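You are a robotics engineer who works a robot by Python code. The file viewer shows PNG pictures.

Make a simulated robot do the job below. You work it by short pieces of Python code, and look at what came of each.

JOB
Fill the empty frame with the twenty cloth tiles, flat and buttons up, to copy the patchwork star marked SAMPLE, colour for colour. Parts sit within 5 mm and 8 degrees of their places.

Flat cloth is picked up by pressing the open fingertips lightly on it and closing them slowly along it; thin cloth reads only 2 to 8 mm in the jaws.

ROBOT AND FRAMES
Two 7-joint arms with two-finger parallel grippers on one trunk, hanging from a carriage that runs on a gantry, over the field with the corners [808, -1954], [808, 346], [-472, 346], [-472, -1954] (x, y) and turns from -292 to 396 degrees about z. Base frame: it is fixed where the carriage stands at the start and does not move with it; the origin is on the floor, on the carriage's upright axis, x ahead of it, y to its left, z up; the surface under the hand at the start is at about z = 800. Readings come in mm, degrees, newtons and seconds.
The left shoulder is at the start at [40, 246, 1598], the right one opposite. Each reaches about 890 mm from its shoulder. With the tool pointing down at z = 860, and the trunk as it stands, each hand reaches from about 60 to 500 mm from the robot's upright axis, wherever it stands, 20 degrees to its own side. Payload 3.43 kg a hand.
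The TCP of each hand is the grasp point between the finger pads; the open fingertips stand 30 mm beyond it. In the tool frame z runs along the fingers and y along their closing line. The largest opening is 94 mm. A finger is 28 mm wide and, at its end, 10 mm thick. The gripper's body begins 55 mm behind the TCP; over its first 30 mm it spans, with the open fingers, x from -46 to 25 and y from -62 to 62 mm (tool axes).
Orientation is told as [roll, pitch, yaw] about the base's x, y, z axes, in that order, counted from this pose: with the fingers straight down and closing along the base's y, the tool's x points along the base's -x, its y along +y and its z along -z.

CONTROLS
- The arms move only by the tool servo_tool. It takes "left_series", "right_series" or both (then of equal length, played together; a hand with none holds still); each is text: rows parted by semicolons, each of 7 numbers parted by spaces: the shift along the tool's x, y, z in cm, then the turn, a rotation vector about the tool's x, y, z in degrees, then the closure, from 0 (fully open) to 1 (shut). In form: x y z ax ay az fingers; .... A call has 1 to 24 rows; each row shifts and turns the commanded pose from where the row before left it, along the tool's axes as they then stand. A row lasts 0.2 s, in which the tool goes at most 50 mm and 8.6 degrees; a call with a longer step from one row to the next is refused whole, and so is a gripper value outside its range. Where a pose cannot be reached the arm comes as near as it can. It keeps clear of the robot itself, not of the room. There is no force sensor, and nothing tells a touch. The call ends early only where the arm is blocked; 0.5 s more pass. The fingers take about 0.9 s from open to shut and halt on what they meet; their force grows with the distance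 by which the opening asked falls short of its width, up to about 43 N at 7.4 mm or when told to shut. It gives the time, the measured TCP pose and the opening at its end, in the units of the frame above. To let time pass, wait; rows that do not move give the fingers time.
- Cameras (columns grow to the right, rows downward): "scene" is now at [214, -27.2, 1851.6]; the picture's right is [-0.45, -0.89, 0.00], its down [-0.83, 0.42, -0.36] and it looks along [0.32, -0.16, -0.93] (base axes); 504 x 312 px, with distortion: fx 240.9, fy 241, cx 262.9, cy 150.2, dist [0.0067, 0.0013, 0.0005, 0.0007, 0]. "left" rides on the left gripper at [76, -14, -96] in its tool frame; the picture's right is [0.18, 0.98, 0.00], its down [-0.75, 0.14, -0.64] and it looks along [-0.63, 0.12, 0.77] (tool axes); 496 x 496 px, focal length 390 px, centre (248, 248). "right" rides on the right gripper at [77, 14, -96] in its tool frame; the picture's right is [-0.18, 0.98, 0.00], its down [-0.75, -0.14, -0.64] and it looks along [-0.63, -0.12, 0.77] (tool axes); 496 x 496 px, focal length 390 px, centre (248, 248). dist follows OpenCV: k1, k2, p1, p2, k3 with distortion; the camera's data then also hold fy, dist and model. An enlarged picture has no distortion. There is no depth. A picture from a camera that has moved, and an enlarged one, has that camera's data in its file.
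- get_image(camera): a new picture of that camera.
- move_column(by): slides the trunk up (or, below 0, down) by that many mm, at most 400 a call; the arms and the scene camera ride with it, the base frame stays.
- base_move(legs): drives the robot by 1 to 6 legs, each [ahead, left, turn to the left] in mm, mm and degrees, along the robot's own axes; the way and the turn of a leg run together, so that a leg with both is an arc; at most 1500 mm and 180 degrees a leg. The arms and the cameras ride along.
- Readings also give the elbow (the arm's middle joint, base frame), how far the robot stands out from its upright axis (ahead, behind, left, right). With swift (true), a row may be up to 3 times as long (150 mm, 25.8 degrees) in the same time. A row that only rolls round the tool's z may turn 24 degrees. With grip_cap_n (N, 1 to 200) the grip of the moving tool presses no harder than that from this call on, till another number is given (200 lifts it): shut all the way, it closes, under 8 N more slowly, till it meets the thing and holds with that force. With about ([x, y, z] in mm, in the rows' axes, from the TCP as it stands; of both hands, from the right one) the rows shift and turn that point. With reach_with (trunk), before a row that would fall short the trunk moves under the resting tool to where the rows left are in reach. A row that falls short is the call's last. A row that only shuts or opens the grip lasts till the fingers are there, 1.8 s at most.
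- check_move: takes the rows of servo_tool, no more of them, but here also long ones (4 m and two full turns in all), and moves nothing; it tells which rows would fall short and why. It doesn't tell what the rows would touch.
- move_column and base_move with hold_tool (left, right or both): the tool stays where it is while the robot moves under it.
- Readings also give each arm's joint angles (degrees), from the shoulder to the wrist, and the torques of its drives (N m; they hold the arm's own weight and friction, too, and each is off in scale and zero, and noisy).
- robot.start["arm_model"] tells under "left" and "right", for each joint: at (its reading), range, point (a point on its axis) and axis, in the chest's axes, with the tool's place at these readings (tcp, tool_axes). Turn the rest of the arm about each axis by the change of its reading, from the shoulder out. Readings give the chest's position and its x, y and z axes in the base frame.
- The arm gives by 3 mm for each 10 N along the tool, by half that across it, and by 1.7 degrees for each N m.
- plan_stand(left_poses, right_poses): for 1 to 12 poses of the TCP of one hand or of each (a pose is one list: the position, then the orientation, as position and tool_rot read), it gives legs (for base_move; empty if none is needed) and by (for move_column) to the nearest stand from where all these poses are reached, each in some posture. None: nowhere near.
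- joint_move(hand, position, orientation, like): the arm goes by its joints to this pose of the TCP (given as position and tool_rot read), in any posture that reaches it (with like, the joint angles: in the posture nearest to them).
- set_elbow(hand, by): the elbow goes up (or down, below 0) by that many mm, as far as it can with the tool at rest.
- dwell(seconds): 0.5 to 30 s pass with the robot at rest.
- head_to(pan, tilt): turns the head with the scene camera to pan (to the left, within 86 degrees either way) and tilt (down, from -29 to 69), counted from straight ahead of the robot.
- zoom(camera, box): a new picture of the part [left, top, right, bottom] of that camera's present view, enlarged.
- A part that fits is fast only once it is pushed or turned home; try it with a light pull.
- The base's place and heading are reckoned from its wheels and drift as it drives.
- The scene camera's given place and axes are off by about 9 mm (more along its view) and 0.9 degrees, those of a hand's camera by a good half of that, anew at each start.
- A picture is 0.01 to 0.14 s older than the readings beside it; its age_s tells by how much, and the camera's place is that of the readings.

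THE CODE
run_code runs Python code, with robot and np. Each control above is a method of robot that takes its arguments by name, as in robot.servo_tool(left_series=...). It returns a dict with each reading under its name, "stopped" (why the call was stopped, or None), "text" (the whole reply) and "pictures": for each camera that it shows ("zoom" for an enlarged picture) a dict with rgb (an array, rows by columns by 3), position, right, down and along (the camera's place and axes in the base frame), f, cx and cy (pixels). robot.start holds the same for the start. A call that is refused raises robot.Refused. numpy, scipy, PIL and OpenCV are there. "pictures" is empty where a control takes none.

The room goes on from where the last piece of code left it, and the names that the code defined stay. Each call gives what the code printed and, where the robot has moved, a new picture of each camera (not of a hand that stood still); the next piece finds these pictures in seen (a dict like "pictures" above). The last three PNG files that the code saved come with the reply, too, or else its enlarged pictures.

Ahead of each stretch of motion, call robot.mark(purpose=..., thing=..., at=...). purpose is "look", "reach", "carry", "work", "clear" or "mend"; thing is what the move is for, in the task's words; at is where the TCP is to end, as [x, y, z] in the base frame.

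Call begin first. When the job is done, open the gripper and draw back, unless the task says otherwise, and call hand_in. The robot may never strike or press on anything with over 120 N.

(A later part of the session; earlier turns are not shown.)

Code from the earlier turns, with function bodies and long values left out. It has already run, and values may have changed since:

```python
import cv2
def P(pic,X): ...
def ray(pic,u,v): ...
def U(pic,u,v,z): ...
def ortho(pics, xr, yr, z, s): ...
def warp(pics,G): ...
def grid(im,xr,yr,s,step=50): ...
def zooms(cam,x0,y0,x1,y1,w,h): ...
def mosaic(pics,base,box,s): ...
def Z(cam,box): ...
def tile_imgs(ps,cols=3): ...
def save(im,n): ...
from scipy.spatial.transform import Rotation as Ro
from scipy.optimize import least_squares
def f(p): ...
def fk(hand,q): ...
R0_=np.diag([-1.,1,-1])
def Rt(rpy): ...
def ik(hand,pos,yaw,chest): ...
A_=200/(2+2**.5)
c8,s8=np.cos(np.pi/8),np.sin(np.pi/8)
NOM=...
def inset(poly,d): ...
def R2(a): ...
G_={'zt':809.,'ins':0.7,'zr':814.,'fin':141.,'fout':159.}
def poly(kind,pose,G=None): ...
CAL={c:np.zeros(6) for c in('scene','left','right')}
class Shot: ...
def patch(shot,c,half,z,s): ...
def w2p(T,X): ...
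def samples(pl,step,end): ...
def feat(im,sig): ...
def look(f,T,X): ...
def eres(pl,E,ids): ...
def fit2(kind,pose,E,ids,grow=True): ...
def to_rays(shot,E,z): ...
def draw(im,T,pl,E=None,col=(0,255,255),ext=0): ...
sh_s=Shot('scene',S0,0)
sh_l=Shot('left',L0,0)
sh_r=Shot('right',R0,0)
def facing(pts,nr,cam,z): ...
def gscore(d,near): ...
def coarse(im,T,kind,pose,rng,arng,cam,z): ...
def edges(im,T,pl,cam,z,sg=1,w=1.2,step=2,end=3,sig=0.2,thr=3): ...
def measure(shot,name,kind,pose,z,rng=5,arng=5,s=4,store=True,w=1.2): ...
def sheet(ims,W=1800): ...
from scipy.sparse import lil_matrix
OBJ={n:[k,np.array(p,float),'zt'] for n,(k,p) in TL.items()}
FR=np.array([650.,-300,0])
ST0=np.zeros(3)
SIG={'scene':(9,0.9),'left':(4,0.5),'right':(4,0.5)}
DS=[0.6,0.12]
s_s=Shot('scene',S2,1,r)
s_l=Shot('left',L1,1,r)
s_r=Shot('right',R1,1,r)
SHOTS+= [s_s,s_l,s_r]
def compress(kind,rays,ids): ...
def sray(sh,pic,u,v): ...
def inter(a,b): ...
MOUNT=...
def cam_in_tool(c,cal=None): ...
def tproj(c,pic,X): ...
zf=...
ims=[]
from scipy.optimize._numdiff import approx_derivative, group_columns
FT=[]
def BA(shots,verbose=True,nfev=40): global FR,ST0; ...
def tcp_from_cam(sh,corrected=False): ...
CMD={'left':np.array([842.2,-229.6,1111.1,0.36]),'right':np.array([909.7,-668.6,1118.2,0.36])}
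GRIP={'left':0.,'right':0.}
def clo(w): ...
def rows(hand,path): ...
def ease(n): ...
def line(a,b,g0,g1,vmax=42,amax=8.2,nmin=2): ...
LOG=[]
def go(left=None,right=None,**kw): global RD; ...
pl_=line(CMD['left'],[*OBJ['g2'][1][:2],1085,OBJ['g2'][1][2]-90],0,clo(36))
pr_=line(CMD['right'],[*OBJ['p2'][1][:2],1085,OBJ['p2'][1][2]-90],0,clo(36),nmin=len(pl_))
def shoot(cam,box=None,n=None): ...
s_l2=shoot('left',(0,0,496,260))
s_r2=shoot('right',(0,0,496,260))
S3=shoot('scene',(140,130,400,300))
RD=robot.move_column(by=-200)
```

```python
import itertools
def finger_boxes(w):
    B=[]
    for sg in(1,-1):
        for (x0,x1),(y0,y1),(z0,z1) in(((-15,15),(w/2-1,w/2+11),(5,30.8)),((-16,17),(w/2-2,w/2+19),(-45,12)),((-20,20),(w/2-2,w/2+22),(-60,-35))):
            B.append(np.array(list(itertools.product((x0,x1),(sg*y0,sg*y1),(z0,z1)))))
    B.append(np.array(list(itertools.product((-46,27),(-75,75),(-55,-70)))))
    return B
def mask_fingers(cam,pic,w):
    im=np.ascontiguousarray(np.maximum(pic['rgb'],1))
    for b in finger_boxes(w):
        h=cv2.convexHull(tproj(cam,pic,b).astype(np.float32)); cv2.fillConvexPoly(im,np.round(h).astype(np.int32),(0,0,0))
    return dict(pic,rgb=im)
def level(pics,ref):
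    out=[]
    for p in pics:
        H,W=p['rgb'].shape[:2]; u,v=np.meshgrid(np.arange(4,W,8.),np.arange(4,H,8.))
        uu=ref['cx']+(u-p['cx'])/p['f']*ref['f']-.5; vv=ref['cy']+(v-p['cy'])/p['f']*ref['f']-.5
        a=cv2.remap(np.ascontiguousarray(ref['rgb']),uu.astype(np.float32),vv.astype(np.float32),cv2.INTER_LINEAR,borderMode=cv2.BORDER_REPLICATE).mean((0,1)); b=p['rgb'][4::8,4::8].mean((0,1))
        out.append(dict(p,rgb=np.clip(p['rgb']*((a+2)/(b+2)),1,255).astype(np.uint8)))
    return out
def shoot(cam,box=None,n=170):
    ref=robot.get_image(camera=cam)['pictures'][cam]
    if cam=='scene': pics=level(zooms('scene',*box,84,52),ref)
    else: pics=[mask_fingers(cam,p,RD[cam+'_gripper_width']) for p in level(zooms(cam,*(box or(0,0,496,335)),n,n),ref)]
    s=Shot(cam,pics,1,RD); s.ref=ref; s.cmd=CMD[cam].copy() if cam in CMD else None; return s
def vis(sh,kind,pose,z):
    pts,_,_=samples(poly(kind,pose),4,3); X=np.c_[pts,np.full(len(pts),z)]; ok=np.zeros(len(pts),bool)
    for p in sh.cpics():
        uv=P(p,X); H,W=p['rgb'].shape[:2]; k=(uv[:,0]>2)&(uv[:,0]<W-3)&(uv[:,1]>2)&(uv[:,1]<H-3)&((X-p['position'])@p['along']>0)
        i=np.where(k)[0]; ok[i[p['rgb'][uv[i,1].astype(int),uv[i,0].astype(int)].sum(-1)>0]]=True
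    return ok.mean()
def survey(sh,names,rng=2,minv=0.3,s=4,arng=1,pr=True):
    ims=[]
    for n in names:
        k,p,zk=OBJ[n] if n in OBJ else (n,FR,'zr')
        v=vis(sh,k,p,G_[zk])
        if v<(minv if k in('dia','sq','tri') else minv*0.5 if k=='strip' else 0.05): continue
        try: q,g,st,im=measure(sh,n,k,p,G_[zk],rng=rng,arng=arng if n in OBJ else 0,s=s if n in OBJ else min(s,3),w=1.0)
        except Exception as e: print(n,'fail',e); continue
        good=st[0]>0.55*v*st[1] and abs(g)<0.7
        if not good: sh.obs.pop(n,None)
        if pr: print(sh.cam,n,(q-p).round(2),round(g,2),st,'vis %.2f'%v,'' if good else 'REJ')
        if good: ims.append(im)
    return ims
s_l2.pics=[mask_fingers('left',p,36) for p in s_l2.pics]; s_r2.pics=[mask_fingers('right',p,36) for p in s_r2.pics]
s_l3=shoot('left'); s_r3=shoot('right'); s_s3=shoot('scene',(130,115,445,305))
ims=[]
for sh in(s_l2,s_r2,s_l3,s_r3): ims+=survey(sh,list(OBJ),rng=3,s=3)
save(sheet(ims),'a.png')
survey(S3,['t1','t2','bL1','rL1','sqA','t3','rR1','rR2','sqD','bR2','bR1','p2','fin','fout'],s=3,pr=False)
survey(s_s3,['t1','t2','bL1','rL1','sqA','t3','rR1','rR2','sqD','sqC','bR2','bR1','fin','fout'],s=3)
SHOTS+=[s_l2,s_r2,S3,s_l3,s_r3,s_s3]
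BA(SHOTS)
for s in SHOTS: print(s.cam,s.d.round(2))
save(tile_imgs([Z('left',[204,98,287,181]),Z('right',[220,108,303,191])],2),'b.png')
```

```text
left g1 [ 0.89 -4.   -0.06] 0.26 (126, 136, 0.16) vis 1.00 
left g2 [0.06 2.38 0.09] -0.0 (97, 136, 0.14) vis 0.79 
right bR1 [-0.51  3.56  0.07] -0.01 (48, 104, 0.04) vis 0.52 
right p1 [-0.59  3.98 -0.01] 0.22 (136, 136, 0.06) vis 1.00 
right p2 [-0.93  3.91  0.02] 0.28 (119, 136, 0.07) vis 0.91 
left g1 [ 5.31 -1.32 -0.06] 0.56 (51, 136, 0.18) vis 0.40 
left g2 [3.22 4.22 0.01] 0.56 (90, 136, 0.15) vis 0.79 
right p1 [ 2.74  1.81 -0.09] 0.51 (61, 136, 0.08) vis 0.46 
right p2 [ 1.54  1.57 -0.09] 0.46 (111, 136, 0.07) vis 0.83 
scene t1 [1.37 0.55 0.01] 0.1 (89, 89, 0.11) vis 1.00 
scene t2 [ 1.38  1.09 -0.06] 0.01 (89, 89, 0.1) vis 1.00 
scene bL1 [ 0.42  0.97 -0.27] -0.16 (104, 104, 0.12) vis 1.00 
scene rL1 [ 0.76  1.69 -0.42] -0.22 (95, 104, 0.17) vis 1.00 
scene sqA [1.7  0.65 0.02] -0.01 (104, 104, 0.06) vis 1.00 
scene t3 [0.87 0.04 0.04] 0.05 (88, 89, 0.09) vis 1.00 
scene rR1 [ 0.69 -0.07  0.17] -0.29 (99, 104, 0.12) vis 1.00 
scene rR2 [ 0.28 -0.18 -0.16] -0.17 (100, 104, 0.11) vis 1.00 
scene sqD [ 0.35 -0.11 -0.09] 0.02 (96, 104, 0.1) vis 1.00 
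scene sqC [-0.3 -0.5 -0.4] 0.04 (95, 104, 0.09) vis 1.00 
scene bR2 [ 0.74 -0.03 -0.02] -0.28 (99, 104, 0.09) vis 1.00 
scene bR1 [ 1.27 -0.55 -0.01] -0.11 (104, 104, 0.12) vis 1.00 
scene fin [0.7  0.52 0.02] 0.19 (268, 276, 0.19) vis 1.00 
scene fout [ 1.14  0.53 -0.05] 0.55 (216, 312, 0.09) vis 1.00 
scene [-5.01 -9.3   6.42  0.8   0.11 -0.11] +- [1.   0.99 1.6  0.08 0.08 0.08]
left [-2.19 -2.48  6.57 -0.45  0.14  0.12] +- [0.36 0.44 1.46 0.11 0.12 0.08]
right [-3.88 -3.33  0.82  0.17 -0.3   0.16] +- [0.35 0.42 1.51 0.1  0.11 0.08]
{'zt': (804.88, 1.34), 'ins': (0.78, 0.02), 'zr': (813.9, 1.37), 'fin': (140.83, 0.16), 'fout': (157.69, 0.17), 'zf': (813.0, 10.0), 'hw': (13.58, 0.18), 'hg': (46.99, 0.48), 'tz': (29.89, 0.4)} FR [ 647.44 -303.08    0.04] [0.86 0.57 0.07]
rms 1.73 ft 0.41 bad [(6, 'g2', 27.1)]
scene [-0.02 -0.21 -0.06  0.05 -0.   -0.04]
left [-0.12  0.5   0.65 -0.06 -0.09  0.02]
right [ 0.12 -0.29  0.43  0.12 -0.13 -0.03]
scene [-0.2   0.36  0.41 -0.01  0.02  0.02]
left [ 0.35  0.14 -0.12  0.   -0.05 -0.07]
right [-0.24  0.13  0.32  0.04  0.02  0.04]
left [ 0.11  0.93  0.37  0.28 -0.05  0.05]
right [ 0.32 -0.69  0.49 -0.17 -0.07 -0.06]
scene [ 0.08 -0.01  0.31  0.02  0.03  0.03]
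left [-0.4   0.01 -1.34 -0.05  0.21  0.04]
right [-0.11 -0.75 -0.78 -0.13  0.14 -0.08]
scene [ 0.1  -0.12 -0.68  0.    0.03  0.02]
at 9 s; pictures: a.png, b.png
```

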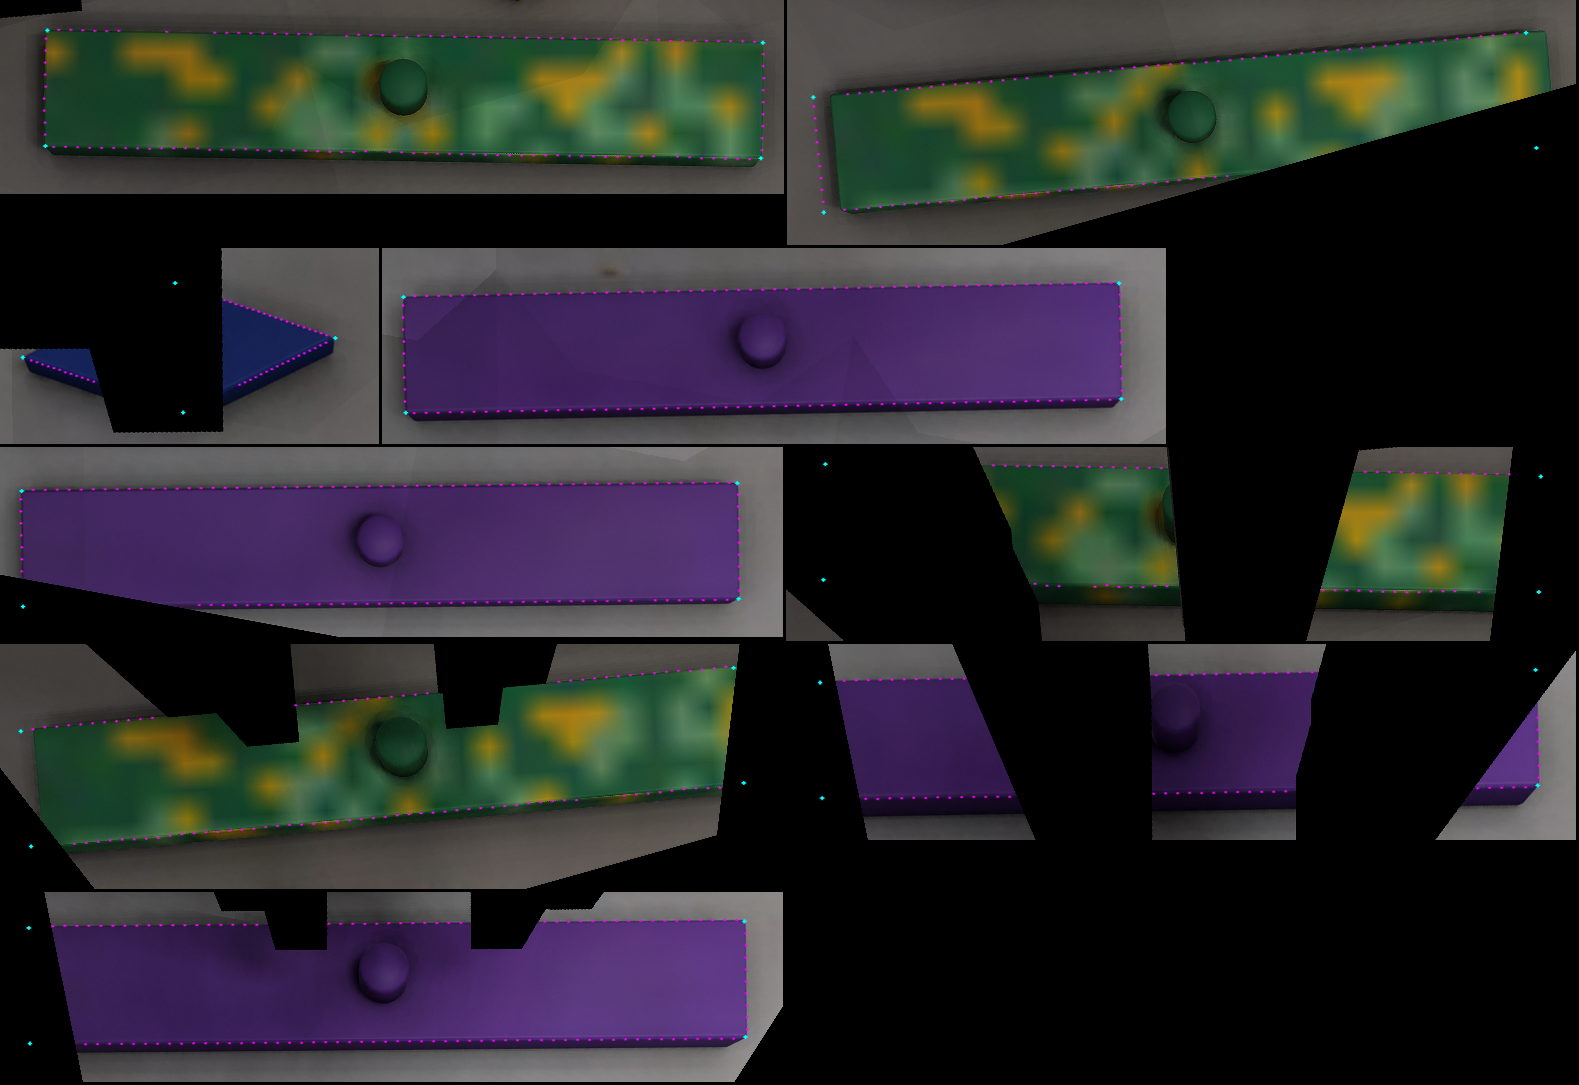

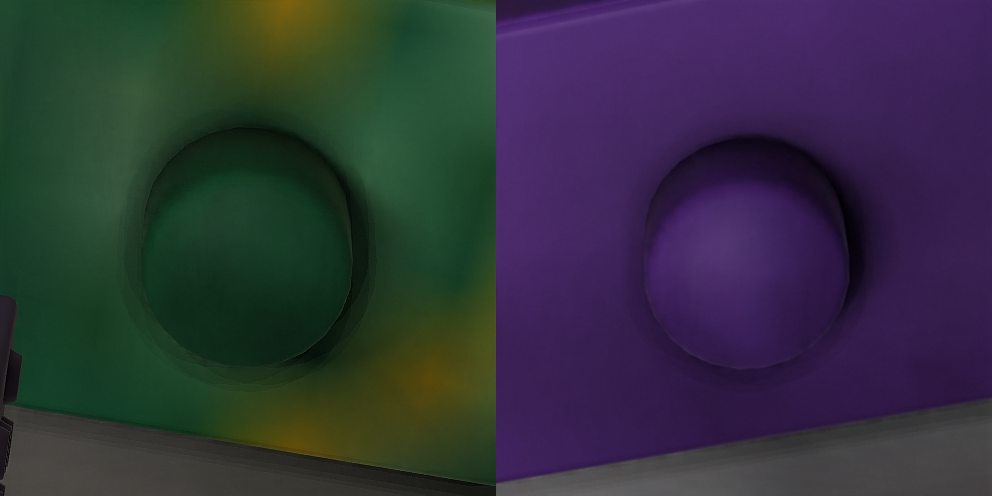

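```python
G_.update(i_dia=.8,i_sq=.7,i_tri=.7,i_sw=.5,i_sl=.5); G_.pop('ins')
SQ=np.array([(1,1),(-1,1),(-1,-1),(1,-1.)])
def poly(kind,pose,G=None):
    G=G or G_
    if kind in('fin','fout'): p=SQ*G[kind]
    elif kind=='strip': p=SQ*[120-G['i_sl'],20-G['i_sw']]
    else: p=inset(NOM[kind],G['i_'+kind])
    return p@R2(pose[2]).T+np.array(pose[:2])
PRI={'zt':(807,10),'zr':(813,10),'zf':(813,10),'fin':(141,2),'fout':(158,3),'hw':(14,.7),'hg':(47.5,.7),'tz':(30,.4),'i_dia':(.7,1),'i_sq':(.7,1),'i_tri':(.7,1),'i_sw':(.7,1),'i_sl':(.7,2)}
def BA(shots,verbose=True,nfev=40):
    global FR,ST0
    names=sorted({n for s in shots for n in s.obs if n not in('fin','fout')})
    gk=list(PRI); gp,gs=np.array(list(PRI.values())).T
    cams=list(CAL)
    x0=np.r_[np.concatenate([CAL[c] for c in cams]),[G_[k] for k in gk],FR,ST0,np.concatenate([s.d for s in shots]),np.concatenate([OBJ[n][1] for n in names])]
    oF=18+len(gk); oS=oF+6; oO=oS+6*len(shots); ob=[]
    for i,s in enumerate(shots):
        for n,(k,r,ids) in s.obs.items():
            r2,i2=compress(k,r,ids)
            if len(i2): ob.append((i,n,k,r2,i2))
    def res(x,split=False):
        G=dict(zip(gk,x[18:oF])); out=[]; ps=[]; loc={k:poly(k,(0,0,0),G) for k in('fin','fout','dia','sq','tri','strip')}
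        for i,s in enumerate(shots):
            c=cams.index(s.cam); p,R=s.pose(x[6*c:6*c+6],x[oS+6*i:oS+6*i+6])
            if s.stand==0:
                Rz=np.eye(3); Rz[:2,:2]=R2(x[oF+5]); p=Rz@p+[x[oF+3],x[oF+4],0]; R=Rz@R
            ps.append((p,R))
        for i,n,k,r,ids in ob:
            p,R=ps[i]
            if k in('fin','fout'): pose=x[oF:oF+3]; z=G['zr']
            else: j=names.index(n); pose=x[oO+3*j:oO+3*j+3]; z=G[OBJ[n][2]]
            d=r@R.T; E=p[:2]+d[:,:2]*((z-p[2])/d[:,2])[:,None]
            sg=0.14+0.0002*np.linalg.norm(np.r_[E.mean(0),z]-p)
            out.append(eres(loc[k]@R2(pose[2]).T+pose[:2],E,ids)/sg)
        ft=[]
        for c,sx,sg,m in FT:
            ci=cams.index(c); p,R=cam_in_tool(c,x[6*ci:6*ci+6]); d=(np.array([sx*G['hw'],sg*G['hg'],G['tz']])-p)@R
            ft.append((d[:2]/d[2]-m)/0.002)
        if split: return out,ft
        pr=[x[6*c:6*c+6]/np.repeat(SIG[cn],3) for c,cn in enumerate(cams)]+[(x[18:oF]-gp)/gs,(x[oF:oF+3]-x0[oF:oF+3])/20,x[oF+3:oS]/[10,10,1]]
        pr+=[x[oS+6*i:oS+6*i+6]/np.repeat(getattr(s,'ds',DS),3) for i,s in enumerate(shots)]+[(x[oO:]-x0[oO:])/20]
        o=np.concatenate(out); o=np.sign(o)*np.sqrt(4*np.log1p(o*o/4))
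        return np.concatenate([o]+ft+pr)
    m=len(res(x0)); sp=lil_matrix((m,len(x0))); row=0
    for i,n,k,r,ids in ob:
        sl=slice(row,row+len(ids)); c=cams.index(shots[i].cam)
        sp[sl,6*c:6*c+6]=1; sp[sl,18:oS]=1; sp[sl,oS+6*i:oS+6*i+6]=1
        if k not in('fin','fout'): j=names.index(n); sp[sl,oO+3*j:oO+3*j+3]=1
        row+=len(ids)
    sp[row:row+2*len(FT),6:oF]=1; row+=2*len(FT)
    for j in range(len(x0)): sp[row,j]=1; row+=1
    sp=sp.tocsr(); gr=group_columns(sp)
    jac=lambda x:approx_derivative(res,x,method='2-point',abs_step=1e-4,sparsity=(sp,gr)).toarray()
    r=least_squares(res,x0,jac=jac,max_nfev=nfev,x_scale='jac',ftol=1e-4); x=r.x
    sd=np.sqrt(np.diag(np.linalg.inv(r.jac.T@r.jac+1e-8*np.eye(len(x)))))
    for c,cn in enumerate(cams): CAL[cn]=x[6*c:6*c+6].copy()
    G_.update(zip(gk,map(float,x[18:oF]))); FR=x[oF:oF+3].copy(); ST0=x[oF+3:oS].copy()
    for i,s in enumerate(shots): s.d=x[oS+6*i:oS+6*i+6].copy()
    for j,n in enumerate(names): OBJ[n][1]=x[oO+3*j:oO+3*j+3].copy()
    if verbose:
        for c,cn in enumerate(cams): print(cn,CAL[cn].round(2),'+-',sd[6*c:6*c+6].round(2))
        print(' '.join('%s %.2f(%.2f)'%(k,G_[k],s) for k,s in zip(gk,sd[18:oF])),'FR',FR.round(2),sd[oF:oF+3].round(2))
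        o,ft=res(x,True); print('rms',np.concatenate(o).std().round(2),'ft',np.concatenate(ft).std().round(2),'bad',[(i,n,round(float(abs(q).max()),1)) for (i,n,*_),q in zip(ob,o) if abs(q).max()>3])
s_l2.obs.pop('g2')
BA(SHOTS,False)
ims=[]
for sh in(s_l2,s_r2,s_l3,s_r3): ims+=survey(sh,list(OBJ),rng=0,s=4,minv=0.2)
BA(SHOTS)
for s in SHOTS[-6:]: print(s.cam,s.d.round(2))
print([cam_in_tool(c)[0].round(1) for c in MOUNT])
for s in(s_l2,s_l3,s_r2,s_r3): print(s.cam,tcp_from_cam(s).round(2),tcp_from_cam(s,True).round(2))
print(CMD,OBJ['g2'],OBJ['p2'])
# profile of a button and a tile side from an oblique view
im,T=patch(s_r3,OBJ['p2'][1],30,G_['zt'],14); a=np.clip(255*(im/255.)**0.55,0,255).astype(np.uint8); draw(a,T,poly('strip',OBJ['p2'][1])); cv2.circle(a,tuple(w2p(T,OBJ['p2'][1][:2]).astype(int).tolist()),3,(0,255,0),-1)
im,T=patch(s_r3,OBJ['p1'][1],30,G_['zt'],14); b=np.clip(255*(im/255.)**0.55,0,255).astype(np.uint8);cv2.circle(b,tuple(w2p(T,OBJ['p1'][1][:2]).astype(int).tolist()),3,(0,255,0),-1)
save(sheet([a,b]),'a.png'); print(s_r3.pose()[0],OBJ['p1'])
```

```text
left sqA [ 0.07  0.02 -0.07] 0.04 (32, 104, 0.02) vis 0.31 
left g1 [-0.03 -0.04 -0.  ] -0.0 (125, 134, 0.15) vis 1.00 
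left g2 [-0.07  0.15  0.11] -0.29 (99, 134, 0.17) vis 0.78 
right t3 [-0.13 -0.02 -0.04] -0.0 (16, 87, 0.03) vis 0.20 
right bR1 [ 0.02 -0.08  0.07] 0.13 (47, 100, 0.05) vis 0.50 
right p1 [0.01 0.03 0.02] -0.02 (134, 134, 0.04) vis 1.00 
right t4 [ 0.51  0.24 -0.01] -0.0 (24, 87, 0.03) vis 0.29 
right p2 [-0.03  0.02  0.03] 0.01 (118, 134, 0.04) vis 0.90 
left g1 [-0.01  0.   -0.  ] 0.03 (48, 134, 0.14) vis 0.40 
left g2 [-0.08  0.93 -0.02] -0.02 (96, 134, 0.14) vis 0.73 
left sqB [-0.2   0.28 -0.06] -0.0 (28, 104, 0.02) vis 0.27 
right p1 [0.02 0.02 0.01] 0.02 (58, 134, 0.04) vis 0.46 
right p2 [ 0.   -0.04 -0.01] -0.05 (108, 134, 0.04) vis 0.82 
scene [-2.45 -9.05 10.07  0.78  0.05 -0.09] +- [0.98 0.98 1.52 0.08 0.08 0.08]
left [-1.34 -2.45  4.36 -0.56 -0.2  -0.01] +- [0.33 0.44 1.5  0.11 0.11 0.08]
right [-4.26 -3.35 -1.19  0.09 -0.16  0.23] +- [0.35 0.42 1.54 0.1  0.11 0.08]
zt 809.55(1.50) zr 818.55(1.52) zf 813.00(10.00) fin 139.66(0.19) fout 156.39(0.21) hw 13.79(0.18) hg 47.67(0.49) tz 29.94(0.40) i_dia 1.06(0.03) i_sq 1.04(0.05) i_tri 0.84(0.04) i_sw 0.72(0.04) i_sl 1.96(0.16) FR [ 648.19 -304.52    0.03] [0.85 0.49 0.07]
rms 0.48 ft 0.29 bad []
left [ 0.23  0.23 -0.12  0.06 -0.02  0.04]
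right [ 0.42 -0.34 -0.04 -0.1  -0.07 -0.09]
scene [ 0.08 -0.1  -0.11  0.02  0.02  0.01]
left [-0.38 -0.11 -0.39 -0.06  0.06 -0.05]
right [-0.08 -0.18  0.21 -0.05 -0.    0.01]
scene [-0.05  0.04  0.43 -0.    0.    0.01]
[array([ 74.6, -15.6, -90.9]), array([ 81.4,  10.5, -94.8])]
left [ 872.     58.74 1086.01   -0.24   -0.2     5.05] [ 872.23   58.97 1085.89   -0.19   -0.23    5.09]
left [872.02  58.81 887.73  -0.03  -0.18   5.07] [871.65  58.69 887.34  -0.08  -0.12   5.02]
right [ 876.74 -674.72 1085.48    0.1    -0.08    0.45] [ 877.16 -675.06 1085.44   -0.     -0.14    0.37]
right [ 877.88 -675.43  886.08    0.03   -0.06    0.31] [ 877.8  -675.61  886.29   -0.02   -0.06    0.32]
{'left': array([871.8887124 ,  59.28855719, 885.        ,   5.08559919]), 'right': array([ 877.47525666, -677.17721096,  885.        ,    0.61009049])} ['strip', array([872.53752275,  55.38050441,  94.98037539]), 'zt'] ['strip', array([ 876.30860318, -674.12646681,   90.50459947]), 'zt']
[ 796.27253249 -665.57824419  980.97610795] ['strip', array([ 942.82644531, -663.35642788,   91.00704087]), 'zt']
at 9 s; pictures: a.png
```

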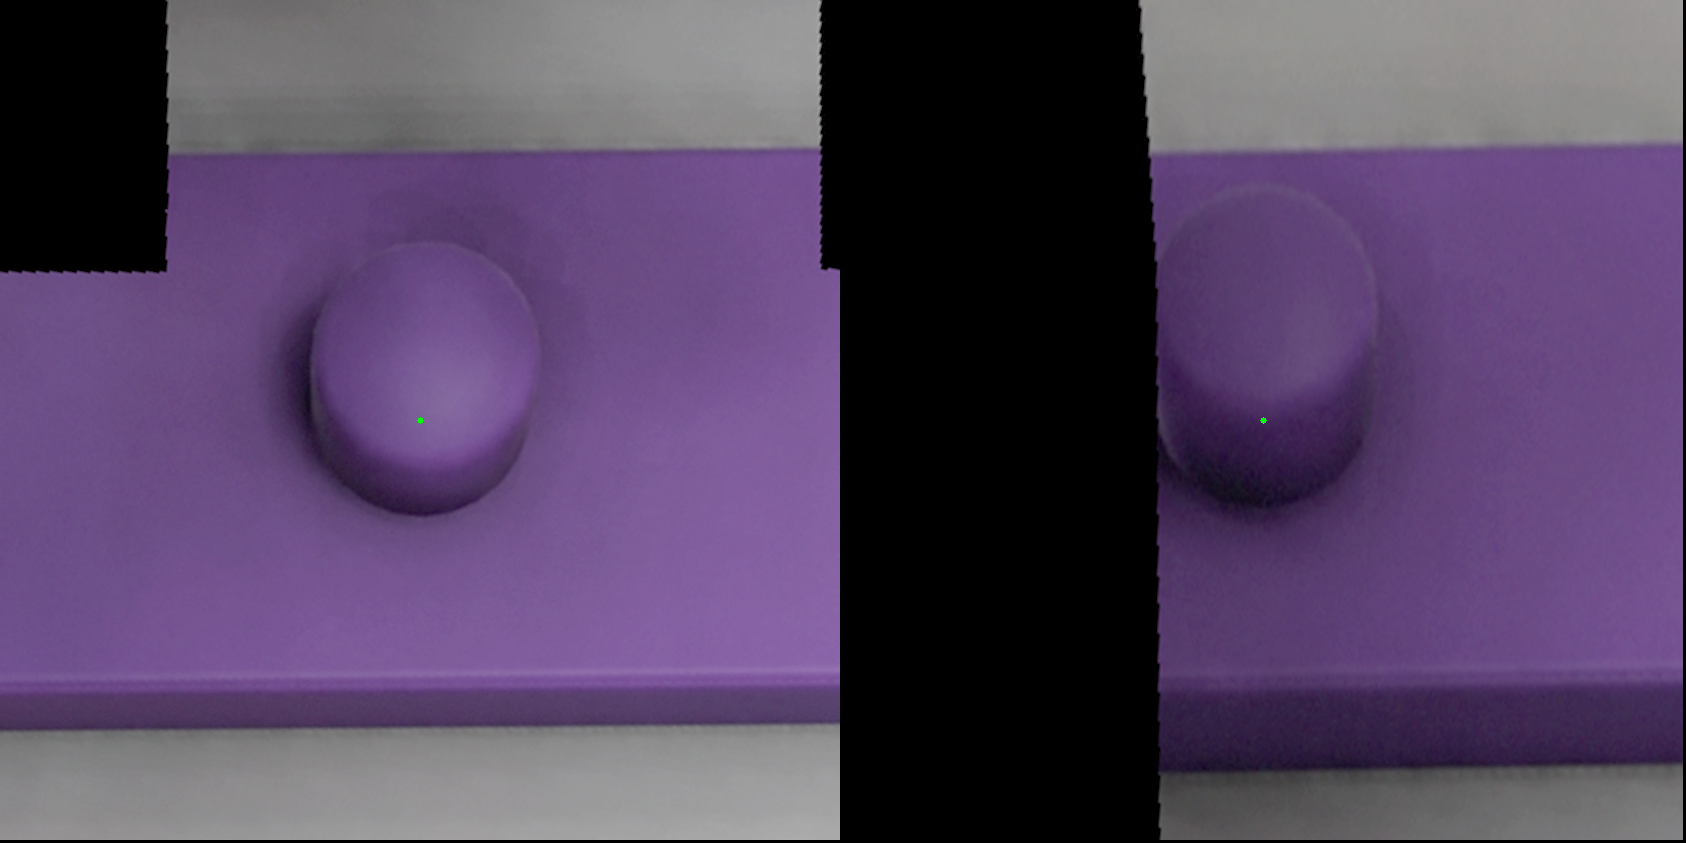

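```python
def tool_view(cam,pics,X):
    p,R=cam_in_tool(cam); return warp([dict(q,position=p,right=R[:,0],down=R[:,1],along=R[:,2]) for q in pics],X)
z36={c:[Z(c,b) for b in bs] for c,bs in(('left',([150,130,240,220],[280,150,370,240])),('right',([150,165,240,255],[280,145,370,235])))}
ims=[]; sPx=22
for ci,c in enumerate(('left','right')):
    for si,sg in enumerate((-1,1)):
        for w,pic in((94.1,zf[2*ci+si][1]),(RD[c+'_gripper_width'],z36[c][si])):
            yy,zz=np.meshgrid(sg*(w/2+np.arange(-4,14,1/sPx)),np.arange(34,14,-1/sPx))
            im=tool_view(c,[pic],np.stack([np.full_like(yy,13.8),yy,zz],-1))
            im=np.clip(255*(im/255.)**0.6,0,255).astype(np.uint8)
            cv2.line(im,(4*sPx,0),(4*sPx,30),(0,255,0)); cv2.line(im,(0,4*sPx),(40,4*sPx),(0,255,0)); ims.append(im)
save(tile_imgs(ims,4),'a.png'); print(ims[0].shape)
```

```text
(440, 396, 3)
at 9 s; pictures: a.png
```

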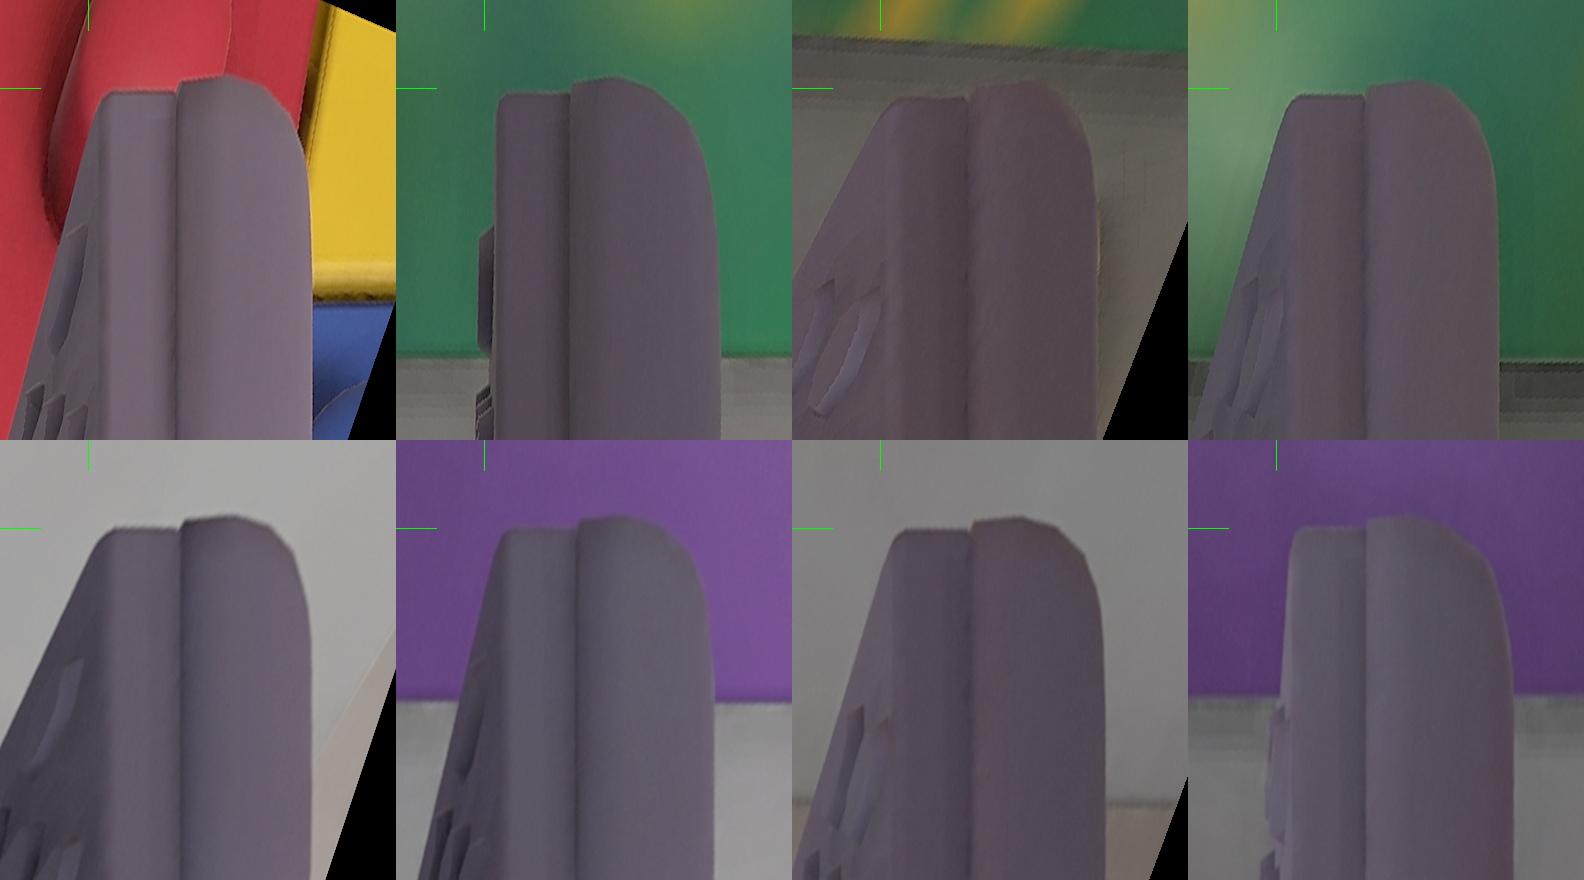

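```python
PRI['hg']=(47.67,0.08)
BA(SHOTS)
def actual(sh): 
    t=tcp_from_cam(sh,True); return np.r_[t[:3],t[5]]
def wrap(a,m=360): return (a+m/2)%m-m/2
h='left'; off=actual(s_l3)-CMD[h]; print('off',off)
GAP=1.8
tg=np.r_[OBJ['g2'][1][:2],G_['zt']+30+GAP,OBJ['g2'][1][2]-90]
robot.mark(purpose='reach',thing='green strip tile',at=tg[:3].tolist())
go(left=line(CMD[h],tg-off,GRIP[h],clo(30),vmax=20))
sg1=shoot('left'); ims=survey(sg1,['g2','g1','sqA','sqB'],rng=2,minv=0.15)
def locate(sh,ds=None,pr=True):
    ob=[(n,k,*compress(k,r,i)) for n,(k,r,i) in sh.obs.items()]; ds=np.repeat(ds or DS,3)
    def res(d):
        p,R=sh.pose(d=d); o=[np.zeros(0)]
        for n,k,r,ids in ob:
            if not len(ids): continue
            pose,z=(FR,G_['zr']) if k in('fin','fout') else (OBJ[n][1],G_[OBJ[n][2]])
            v=r@R.T; E=p[:2]+v[:,:2]*((z-p[2])/v[:,2])[:,None]; o.append(eres(poly(k,pose),E,ids)/(0.14+0.0002*np.linalg.norm(np.r_[E.mean(0),z]-p)))
        o=np.concatenate(o); return np.r_[np.sign(o)*np.sqrt(4*np.log1p(o*o/4)),d/ds]
    r=least_squares(res,sh.d); sh.d=r.x; sd=np.sqrt(np.diag(np.linalg.inv(r.jac.T@r.jac)))
    if pr: print('locate',sh.cam,r.x.round(2),'sd',sd.round(2),'max res %.1f'%abs(r.fun[:-6]).max() if len(r.fun)>6 else 'no obs')
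locate(sg1); print(tcp_from_cam(sg1,True).round(2),tg.round(2))
save(sheet(ims),'a.png')
```

```text
scene [-2.45 -9.05 10.07  0.78  0.05 -0.09] +- [0.97 0.95 1.02 0.08 0.08 0.08]
left [-1.34 -2.45  4.35 -0.56 -0.2  -0.01] +- [0.33 0.4  0.53 0.11 0.11 0.08]
right [-4.26 -3.35 -1.2   0.09 -0.16  0.23] +- [0.35 0.39 0.55 0.1  0.11 0.08]
zt 809.56(0.73) zr 818.55(0.80) zf 813.00(10.00) fin 139.66(0.18) fout 156.39(0.20) hw 13.79(0.12) hg 47.67(0.08) tz 29.94(0.40) i_dia 1.06(0.03) i_sq 1.04(0.05) i_tri 0.84(0.04) i_sw 0.72(0.04) i_sl 1.96(0.16) FR [ 648.18 -304.52    0.04] [0.46 0.48 0.07]
rms 0.48 ft 0.29 bad []
off [-0.24297877 -0.5966551   2.33564367 -0.06364447]
left n 4 cmd [872.8  56.  839.    5. ] read-cmd [-1.2  1.3  1.4  0.  -0.1  0.1] w 33.9 q [12, 4, 16, 75, -12, -88, 0] chest 1397.6 t 11.0
left g2 [ 0.43 -1.32  0.08] 0.07 (68, 134, 0.17) vis 0.53 
left g1 [ 1.    2.6  -0.35] 0.23 (22, 134, 0.11) vis 0.18 
left sqB [-0.05  2.98 -0.14] -0.0 (21, 104, 0.03) vis 0.21 
locate left [ 0.39 -1.92 -0.88 -0.17  0.03 -0.03] sd [0.19 0.3  0.32 0.09 0.09 0.08] max res 2.2
[871.72  57.35 840.72  -0.3   -0.06   5.01] [872.53  55.38 841.36   4.98]
at 11 s; pictures: scene, left, a.png
```

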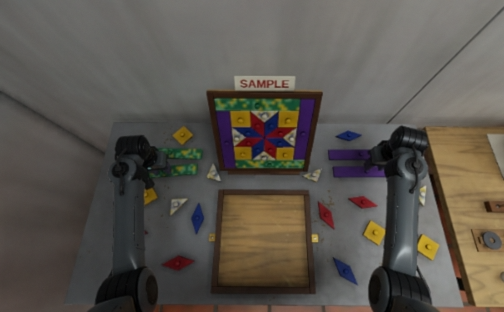

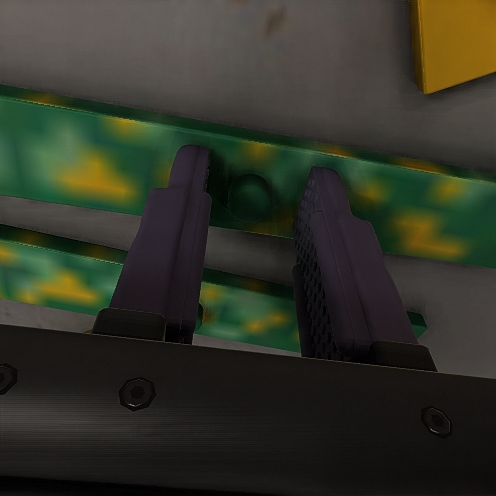

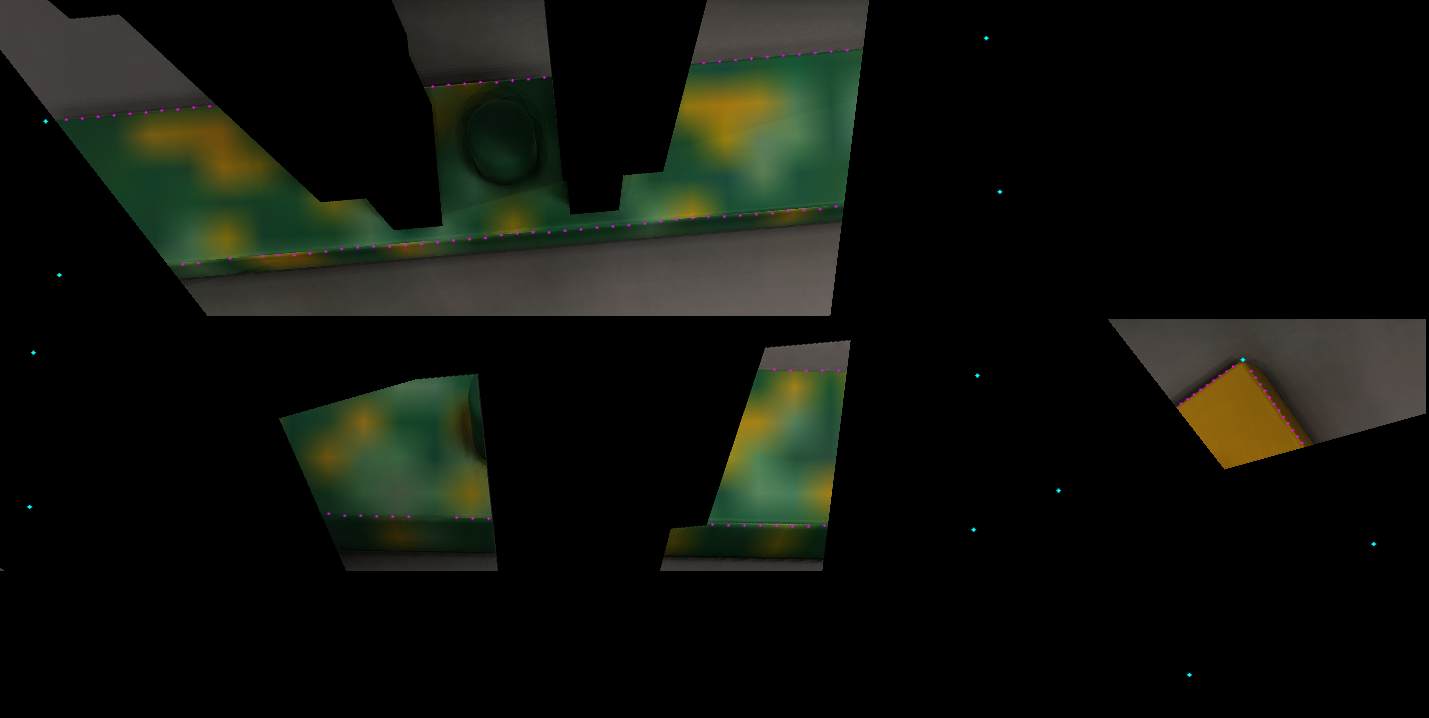

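```python
r=robot.get_image(camera='left'); print(r['text'])
print([p['position'] for p in sg1.pics], sg1.ref['position'], seen['left']['position'])
RD.update({k:v for k,v in r.items() if k.startswith('left')})
sg2=shoot('left'); ims=survey(sg2,['g2','g1','sqA','sqB'],rng=2,minv=0.15); locate(sg2); print(tcp_from_cam(sg2).round(2),tcp_from_cam(sg2,True).round(2),CMD['left'])
```

```text
taken
[array([797. ,  38.4, 937.3]), array([797. ,  38.4, 937.3]), array([797. ,  38.4, 937.3]), array([797. ,  38.4, 937.3]), array([797. ,  38.4, 937.3]), array([797. ,  38.4, 937.3])] [797.   38.4 937.3] [797.   38.4 937.3]
left g2 [ 0.42 -1.32  0.07] 0.08 (67, 134, 0.17) vis 0.53 
left g1 [ 1.01  2.6  -0.36] 0.23 (22, 134, 0.11) vis 0.18 
left sqB [-0.05  2.98 -0.13] -0.0 (21, 104, 0.03) vis 0.21 
locate left [ 0.41 -1.92 -0.89 -0.17  0.03 -0.03] sd [0.19 0.3  0.32 0.09 0.09 0.08] max res 2.2
[871.33  59.28 841.6   -0.14  -0.1    5.04] [871.74  57.36 840.71  -0.31  -0.06   5.01] [872.77421812  55.9751978  839.02483346   5.04409473]
at 11 s; pictures: 238_zoom.png, 239_zoom.png, 240_zoom.png
```

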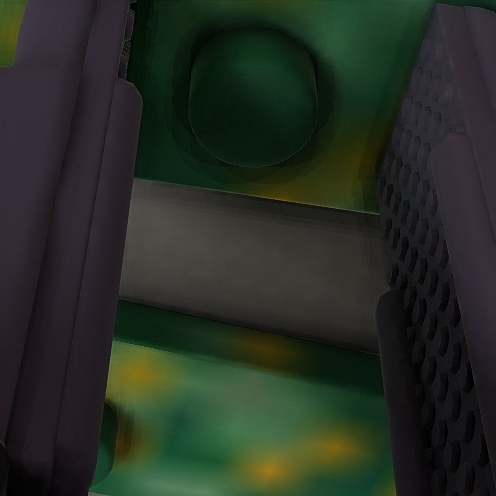

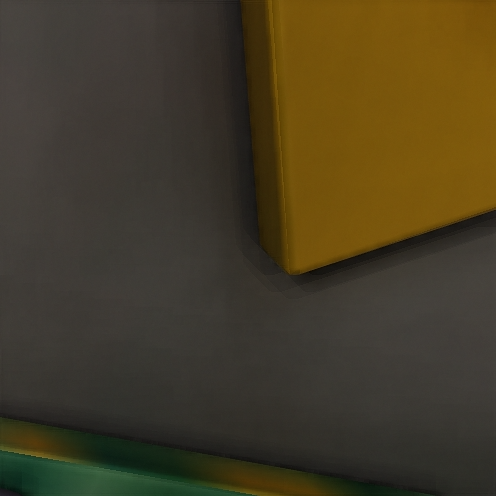

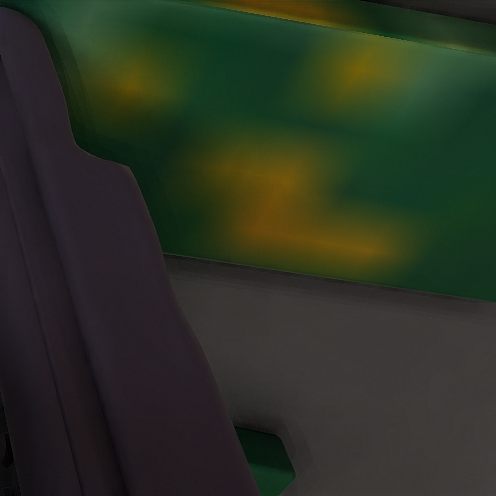

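```python
SL={'gT':('strip',(120,20,90)),'gB':('strip',(-120,-20,90)),'pR':('strip',(20,-120,0)),'pL':('strip',(-20,120,0))}
q=100-A_/2; t=100-A_/2**.5/3
for n,(x,y) in {'sTL':(q,q),'sTR':(q,-q),'sBL':(-q,q),'sBR':(-q,-q)}.items(): SL[n]=('sq',(x,y,0))
for n,p in {'tT':(t,0,180),'tB':(-t,0,0),'tL':(0,t,-90),'tR':(0,-t,90)}.items(): SL[n]=('tri',p)
for i in range(8):
    a=22.5+45*i; SL['d%d'%i]=('dia',(A_*c8*np.cos(np.radians(a)),A_*c8*np.sin(np.radians(a)),a))   # even: red, odd: blue
def tf(p,pose): return p@R2(pose[2]).T+np.array(pose[:2])
def odist(pl,e,X):
    a=pl[e]; t=pl[(e+1)%len(pl)]-a; L=np.linalg.norm(t); t=t/L; return (X-a)@[t[1],-t[0]],(X-a)@t,L
NP={n:tf(NOM[k],p) for n,(k,p) in SL.items()}; CON=[]
for a,b in itertools.combinations(SL,2):
    c=[]
    for A,B in((a,b),(b,a)):
        for e in range(len(NP[A])):
            d,t,L=odist(NP[A],e,NP[B])
            if d.min()>-1e-6:
                v=np.where((d<1e-6)&(t>-1e-6)&(t<L+1e-6))[0]
                if len(v): c.append((len(v),L,A,e,B,tuple(v)))
    if c and(max(c)[0]==2 or 'strip' in(SL[a][0],SL[b][0])): CON.append(max(c)[2:])
for n in SL:
    for e in range(4):
        v=np.where(odist(SQ*140,e,NP[n])[0]>-1e-6)[0]
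        if len(v): CON.append(('fin',e,n,tuple(v)))
BEV=0.15
def gaps(poses):
    loc={k:inset(poly(k,(0,0,0)),-BEV) for k in NOM}
    PL={n:tf(loc[SL[n][0]],p) for n,p in poses.items()}; PL['fin']=SQ*(G_['fin']-BEV)
    return [((A,B),odist(PL[A],e,PL[B][list(v)])[0]*(-1 if A=='fin' else 1)) for A,e,B,v in CON if A in PL and B in PL]
PLACED={}   # slot -> name in OBJ
def w2f(p): return np.r_[R2(FR[2]).T@(np.array(p[:2])-FR[:2]),p[2]-FR[2]]
def f2w(p): return np.r_[R2(FR[2])@np.array(p[:2])+FR[:2],p[2]+FR[2]]
SYM={'dia':180,'sq':90,'tri':360,'strip':180}
def canon(slot,p):
    k,s=SL[slot]; return np.r_[p[:2],s[2]+wrap(p[2]-s[2],SYM[k])]
def fixed(): return {s:canon(s,w2f(OBJ[n][1])) for s,n in PLACED.items()}
def layout():
    fx=fixed(); fr=[n for n in SL if n not in fx]
    x0=np.concatenate([np.array(SL[n][1])*[.995,.995,1] for n in fr])
    def ps(x): return dict(fx,**{n:x[3*i:3*i+3] for i,n in enumerate(fr)})
    def res(x): return np.r_[np.concatenate([np.exp(-np.maximum(g+(0.45 if A=='fin' else 0)-1.3,-3)/0.8) for (A,B),g in gaps(ps(x)) if B in fr or A in fr]),(x-x0)*0.02]
    return ps(least_squares(res,x0,ftol=1e-4).x)
def showgaps(poses,slot): print(slot,'gaps',{(A if B==slot else B):g.round(2).tolist() for (A,B),g in gaps(poses) if slot in(A,B) and A!='fin'},[g.round(2).tolist() for (A,B),g in gaps(poses) if B==slot and A=='fin'])
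LAY=layout()
for n in('gT','sTL','tT','d0','d1'): print(n,LAY[n].round(2)); showgaps(LAY,n)
def fuse(sh):
    t=tcp_from_cam(sh); m=(t+np.r_[sh.rd[sh.cam+'_position'],t[3:]+wrap(np.array(sh.rd[sh.cam+'_tool_rot'])-t[3:])])/2
    sh.raw=t; R=Rt(m[3:]); p,Rm=MOUNT[sh.cam]; sh.p0=m[:3]+R@p; sh.R0=R@Rm; sh.d=np.zeros(6)
sh_l.rd=sh_r.rd=robot.start
for s in SHOTS+[sg1]:
    if s.cam!='scene': fuse(s)
_shoot=shoot
def shoot(cam,box=None,n=170):
    s=_shoot(cam,box,n)
    if cam!='scene': fuse(s)
    return s
SHOTS.append(sg1); BA(SHOTS)
print(tcp_from_cam(sg1,True).round(2),CMD['left'],OBJ['g2'])
go(left=[np.r_[CMD['left'],1.0]],grip_cap_n=25)
```

```text
gT [119.58  19.91  90.01]
gT gaps {'pR': [1.86, 1.86], 'pL': [1.86, 1.86], 'sTL': [1.5, 1.5], 'sTR': [1.49, 1.5], 'tT': [1.32, 1.32], 'd0': [2.81], 'd7': [2.79]} [[1.41, 1.4], [0.47, 0.52]]
sTL [70.24 70.27  0.01]
sTL gaps {'gT': [1.5, 1.5], 'pL': [1.49, 1.5], 'd0': [1.51, 1.49], 'd1': [1.49, 1.5]} []
tT [ 85.71   0.03 180.01]
tT gaps {'gT': [1.32, 1.32], 'd0': [1.47, 1.45], 'd7': [1.45, 1.47]} []
d0 [49.55 20.56 22.53]
d0 gaps {'gT': [2.81], 'sTL': [1.51, 1.49], 'tT': [1.47, 1.45], 'd1': [1.44, 1.47], 'd7': [1.47, 1.51]} []
d1 [20.54 49.58 67.5 ]
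d1 gaps {'pL': [2.78], 'sTL': [1.49, 1.5], 'tL': [1.47, 1.45], 'd0': [1.44, 1.47], 'd2': [1.47, 1.51]} []
scene [-2.92 -9.12  9.12  0.78  0.04 -0.11] +- [0.96 0.95 0.98 0.08 0.08 0.08]
left [-1.47 -2.48  4.33 -0.57 -0.15 -0.03] +- [0.3  0.39 0.52 0.1  0.1  0.08]
right [-4.35 -3.26 -1.19  0.13 -0.13  0.22] +- [0.35 0.39 0.54 0.1  0.11 0.08]
zt 808.89(0.69) zr 817.93(0.76) zf 813.00(10.00) fin 139.88(0.17) fout 156.64(0.19) hw 13.79(0.12) hg 47.67(0.08) tz 29.94(0.40) i_dia 1.03(0.03) i_sq 0.99(0.05) i_tri 0.81(0.04) i_sw 0.70(0.04) i_sl 1.77(0.15) FR [ 647.93 -304.08    0.05] [0.42 0.44 0.06]
rms 0.49 ft 0.26 bad []
[871.56  57.83 840.55  -0.1   -0.05   5.05] [872.77421812  55.9751978  839.02483346   5.04409473] ['strip', array([872.50982469,  56.49085781,  95.01444213]), 'zt']
left n 1 cmd [872.8  56.  839.    5. ] read-cmd [-1.2  1.3  1.6  0.  -0.1  0.1] w 14.1 q [12, 4, 16, 75, -12, -88, 0] chest 1397.6 t 12.3
at 12 s; pictures: scene, left
```

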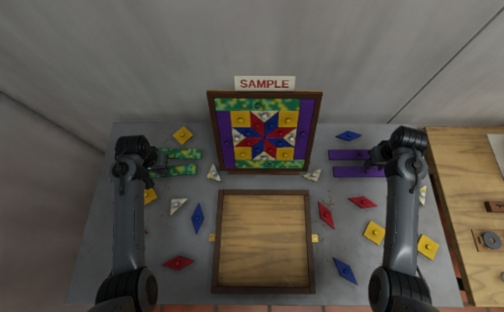

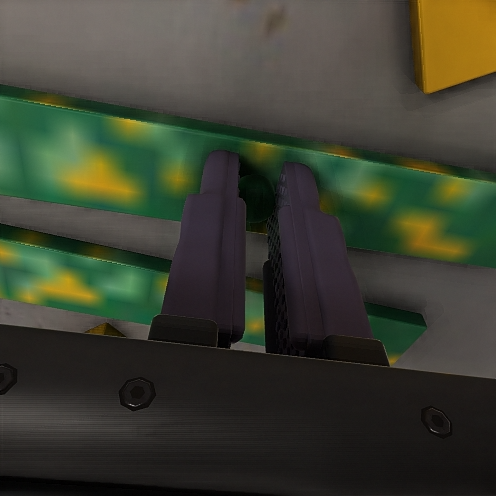

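```python
def ease2(n):
    i=np.arange(n); w=np.minimum(np.minimum(i+0.6,n-1-i+0.6)/2.6,1); return np.cumsum(w)/w.sum()
def arc(a,b,g,zc=890,ctrl=None,g1=None,up=14,down=11):
    a=np.array(a,float); b=np.array(b,float); c=(a[:2]+b[:2])/2 if ctrl is None else np.array(ctrl,float)
    tt=np.linspace(0,1,200)[:,None]; C=(1-tt)**2*a[:2]+2*tt*(1-tt)*c+tt**2*b[:2]; L=np.r_[0,np.cumsum(np.linalg.norm(np.diff(C,axis=0),axis=1))]
    for n in range(4,40):
        s=ease2(n); ds=np.diff(np.r_[0,s]).max()
        if ds*L[-1]<=46 and ds*abs(b[3]-a[3])<=8.3: break
    out=[np.r_[a[:2],a[2]+up,a[3],g]]
    for i,t in enumerate(s):
        z=min(zc,a[2]+up+17*(i+1),b[2]+down+13*(n-1-i))
        out.append(np.r_[np.interp(t*L[-1],L,C[:,0]),np.interp(t*L[-1],L,C[:,1]),z,a[3]+(b[3]-a[3])*t,g if g1 is None or i<1 else g1])
    if down: out.append(np.r_[b,out[-1][4]])
    return out
HELD={}
def held_fit(sh,kind,H,rng=0,s=6,zsd=0.35,tsd=0.6):
    # H: tile in the hand's frame: dx,dy,turn,depth of its top under the TCP,roll,pitch
    t=tcp_from_cam(sh,True); yaw=t[5]; Rh=Ro.from_euler('xyz',t[3:],degrees=True).as_matrix()
    def world(H):
        R=Rh@Ro.from_euler('zxy',[H[2],H[4],H[5]],degrees=True).as_matrix(); return t[:3]+Rh@[H[0],H[1],-H[3]],R
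    c,R=world(H)
    q,g,st,im=measure(sh,'_h',kind,[c[0],c[1],yaw+H[2]],c[2],rng=rng,arng=2 if rng else 0,s=s,w=1.0)
    _,r,ids=sh.obs.pop('_h'); r,ids=compress(kind,r,ids); p,Rc=sh.pose(); pl=poly(kind,(0,0,0)); H0=np.array(H,float)
    sd=np.array([3,0.3 if kind=='strip' else 1,3,zsd,tsd,tsd]); H0[[1,4,5]]=0
    def res(H):
        c,R=world(H); o=(p-c)@R; d=r@Rc.T@R; E=o[:2]-d[:,:2]*(o[2]/d[:,2])[:,None]
        return np.r_[eres(pl,E,ids)/0.12,(H-H0)/sd]
    f=least_squares(res,H); c,R=world(f.x)
    print('held',f.x.round(2),'grow %.2f'%g,st,'res %.1f'%abs(f.fun[:-6]).max())
    return f.x,np.r_[c,np.degrees(np.arctan2(R[1,0],R[0,0]))],im
def hand_for(H,pose,ztop,yaw0):
    yaw=yaw0+wrap(pose[2]-H[2]-yaw0,HSYM); xy=np.array(pose[:2])-R2(yaw)@H[:2]; return np.r_[xy,ztop+H[3],yaw]
h='left'; sh=shoot(h); sh.d=sg1.d.copy(); survey(sh,['g1','sqB'],rng=0,minv=.15); 
a=actual(sh); H=np.r_[R2(a[3]).T@(OBJ['g2'][1][:2]-a[:2]),OBJ['g2'][1][2]-a[3],a[2]-G_['zt'],0,0]; H[1]=0
H,w,im=held_fit(sh,'strip',H,rng=2,zsd=0.05,tsd=0.1); HELD[h]=H; save(im,'a.png')
OFF={'left':a-CMD['left'],'right':actual(s_r3)-CMD['right']}; print(OFF)
G_['zf']=G_['zr']; HSYM=180
tg=hand_for(H,f2w(LAY['gT']),G_['zf']+14,0); print(tg)
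pa=arc(CMD[h],tg-OFF[h]*[.5,.5,1,0],1.0,ctrl=(785,20)); print(np.round(pa,1)); print(robot.check_move(left_series=rows(h,pa))['text'])
robot.mark(purpose='carry',thing='green strip tile',at=(tg[:3]-[0,0,14]).tolist())
go(left=pa)
```

```text
left g1 [-0.19  0.    0.08] 0.05 (25, 134, 0.05) vis 0.22 
left sqB [ 0.01  0.11 -0.14] -0.0 (21, 104, 0.03) vis 0.21 
held [ 0.82 -0.   89.91 31.82 -0.02  0.03] grow -0.01 (71, 134, 0.18) res 0.9
{'left': array([-1.16958515,  1.82864763,  1.682699  ,  0.01526688]), 'right': array([ 0.42233774,  1.18279568,  0.95895032, -0.24648635])}
[ 766.67597774 -284.07013631  863.75575313    0.14619765]
[[ 872.8   56.   853.     5.     1. ]
 [ 864.    51.6  870.     4.9    1. ]
 [ 844.    34.9  887.     4.6    1. ]
 [ 820.7   -0.5  890.     4.     1. ]
 [ 804.8  -39.9  890.     3.4    1. ]
 [ 793.4  -80.9  890.     2.9    1. ]
 [ 784.9 -122.5  890.     2.3    1. ]
 [ 778.4 -164.5  890.     1.7    1. ]
 [ 773.4 -206.7  890.     1.2    1. ]
 [ 769.7 -249.1  890.     0.6    1. ]
 [ 767.9 -275.2  886.1    0.3    1. ]
 [ 767.3 -285.   873.1    0.1    1. ]
 [ 767.3 -285.   862.1    0.1    1. ]]
every row is in reach
left n 13 cmd [ 767.3 -285.   862.1    0.1] read-cmd [ 1.9  0.7 -1.5  0.2 -0.3  0.2] w 14.1 q [3, -2, -33, 90, -3, -93, 36] chest 1397.6 t 15.3
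at 15 s; pictures: scene, left, a.png
```

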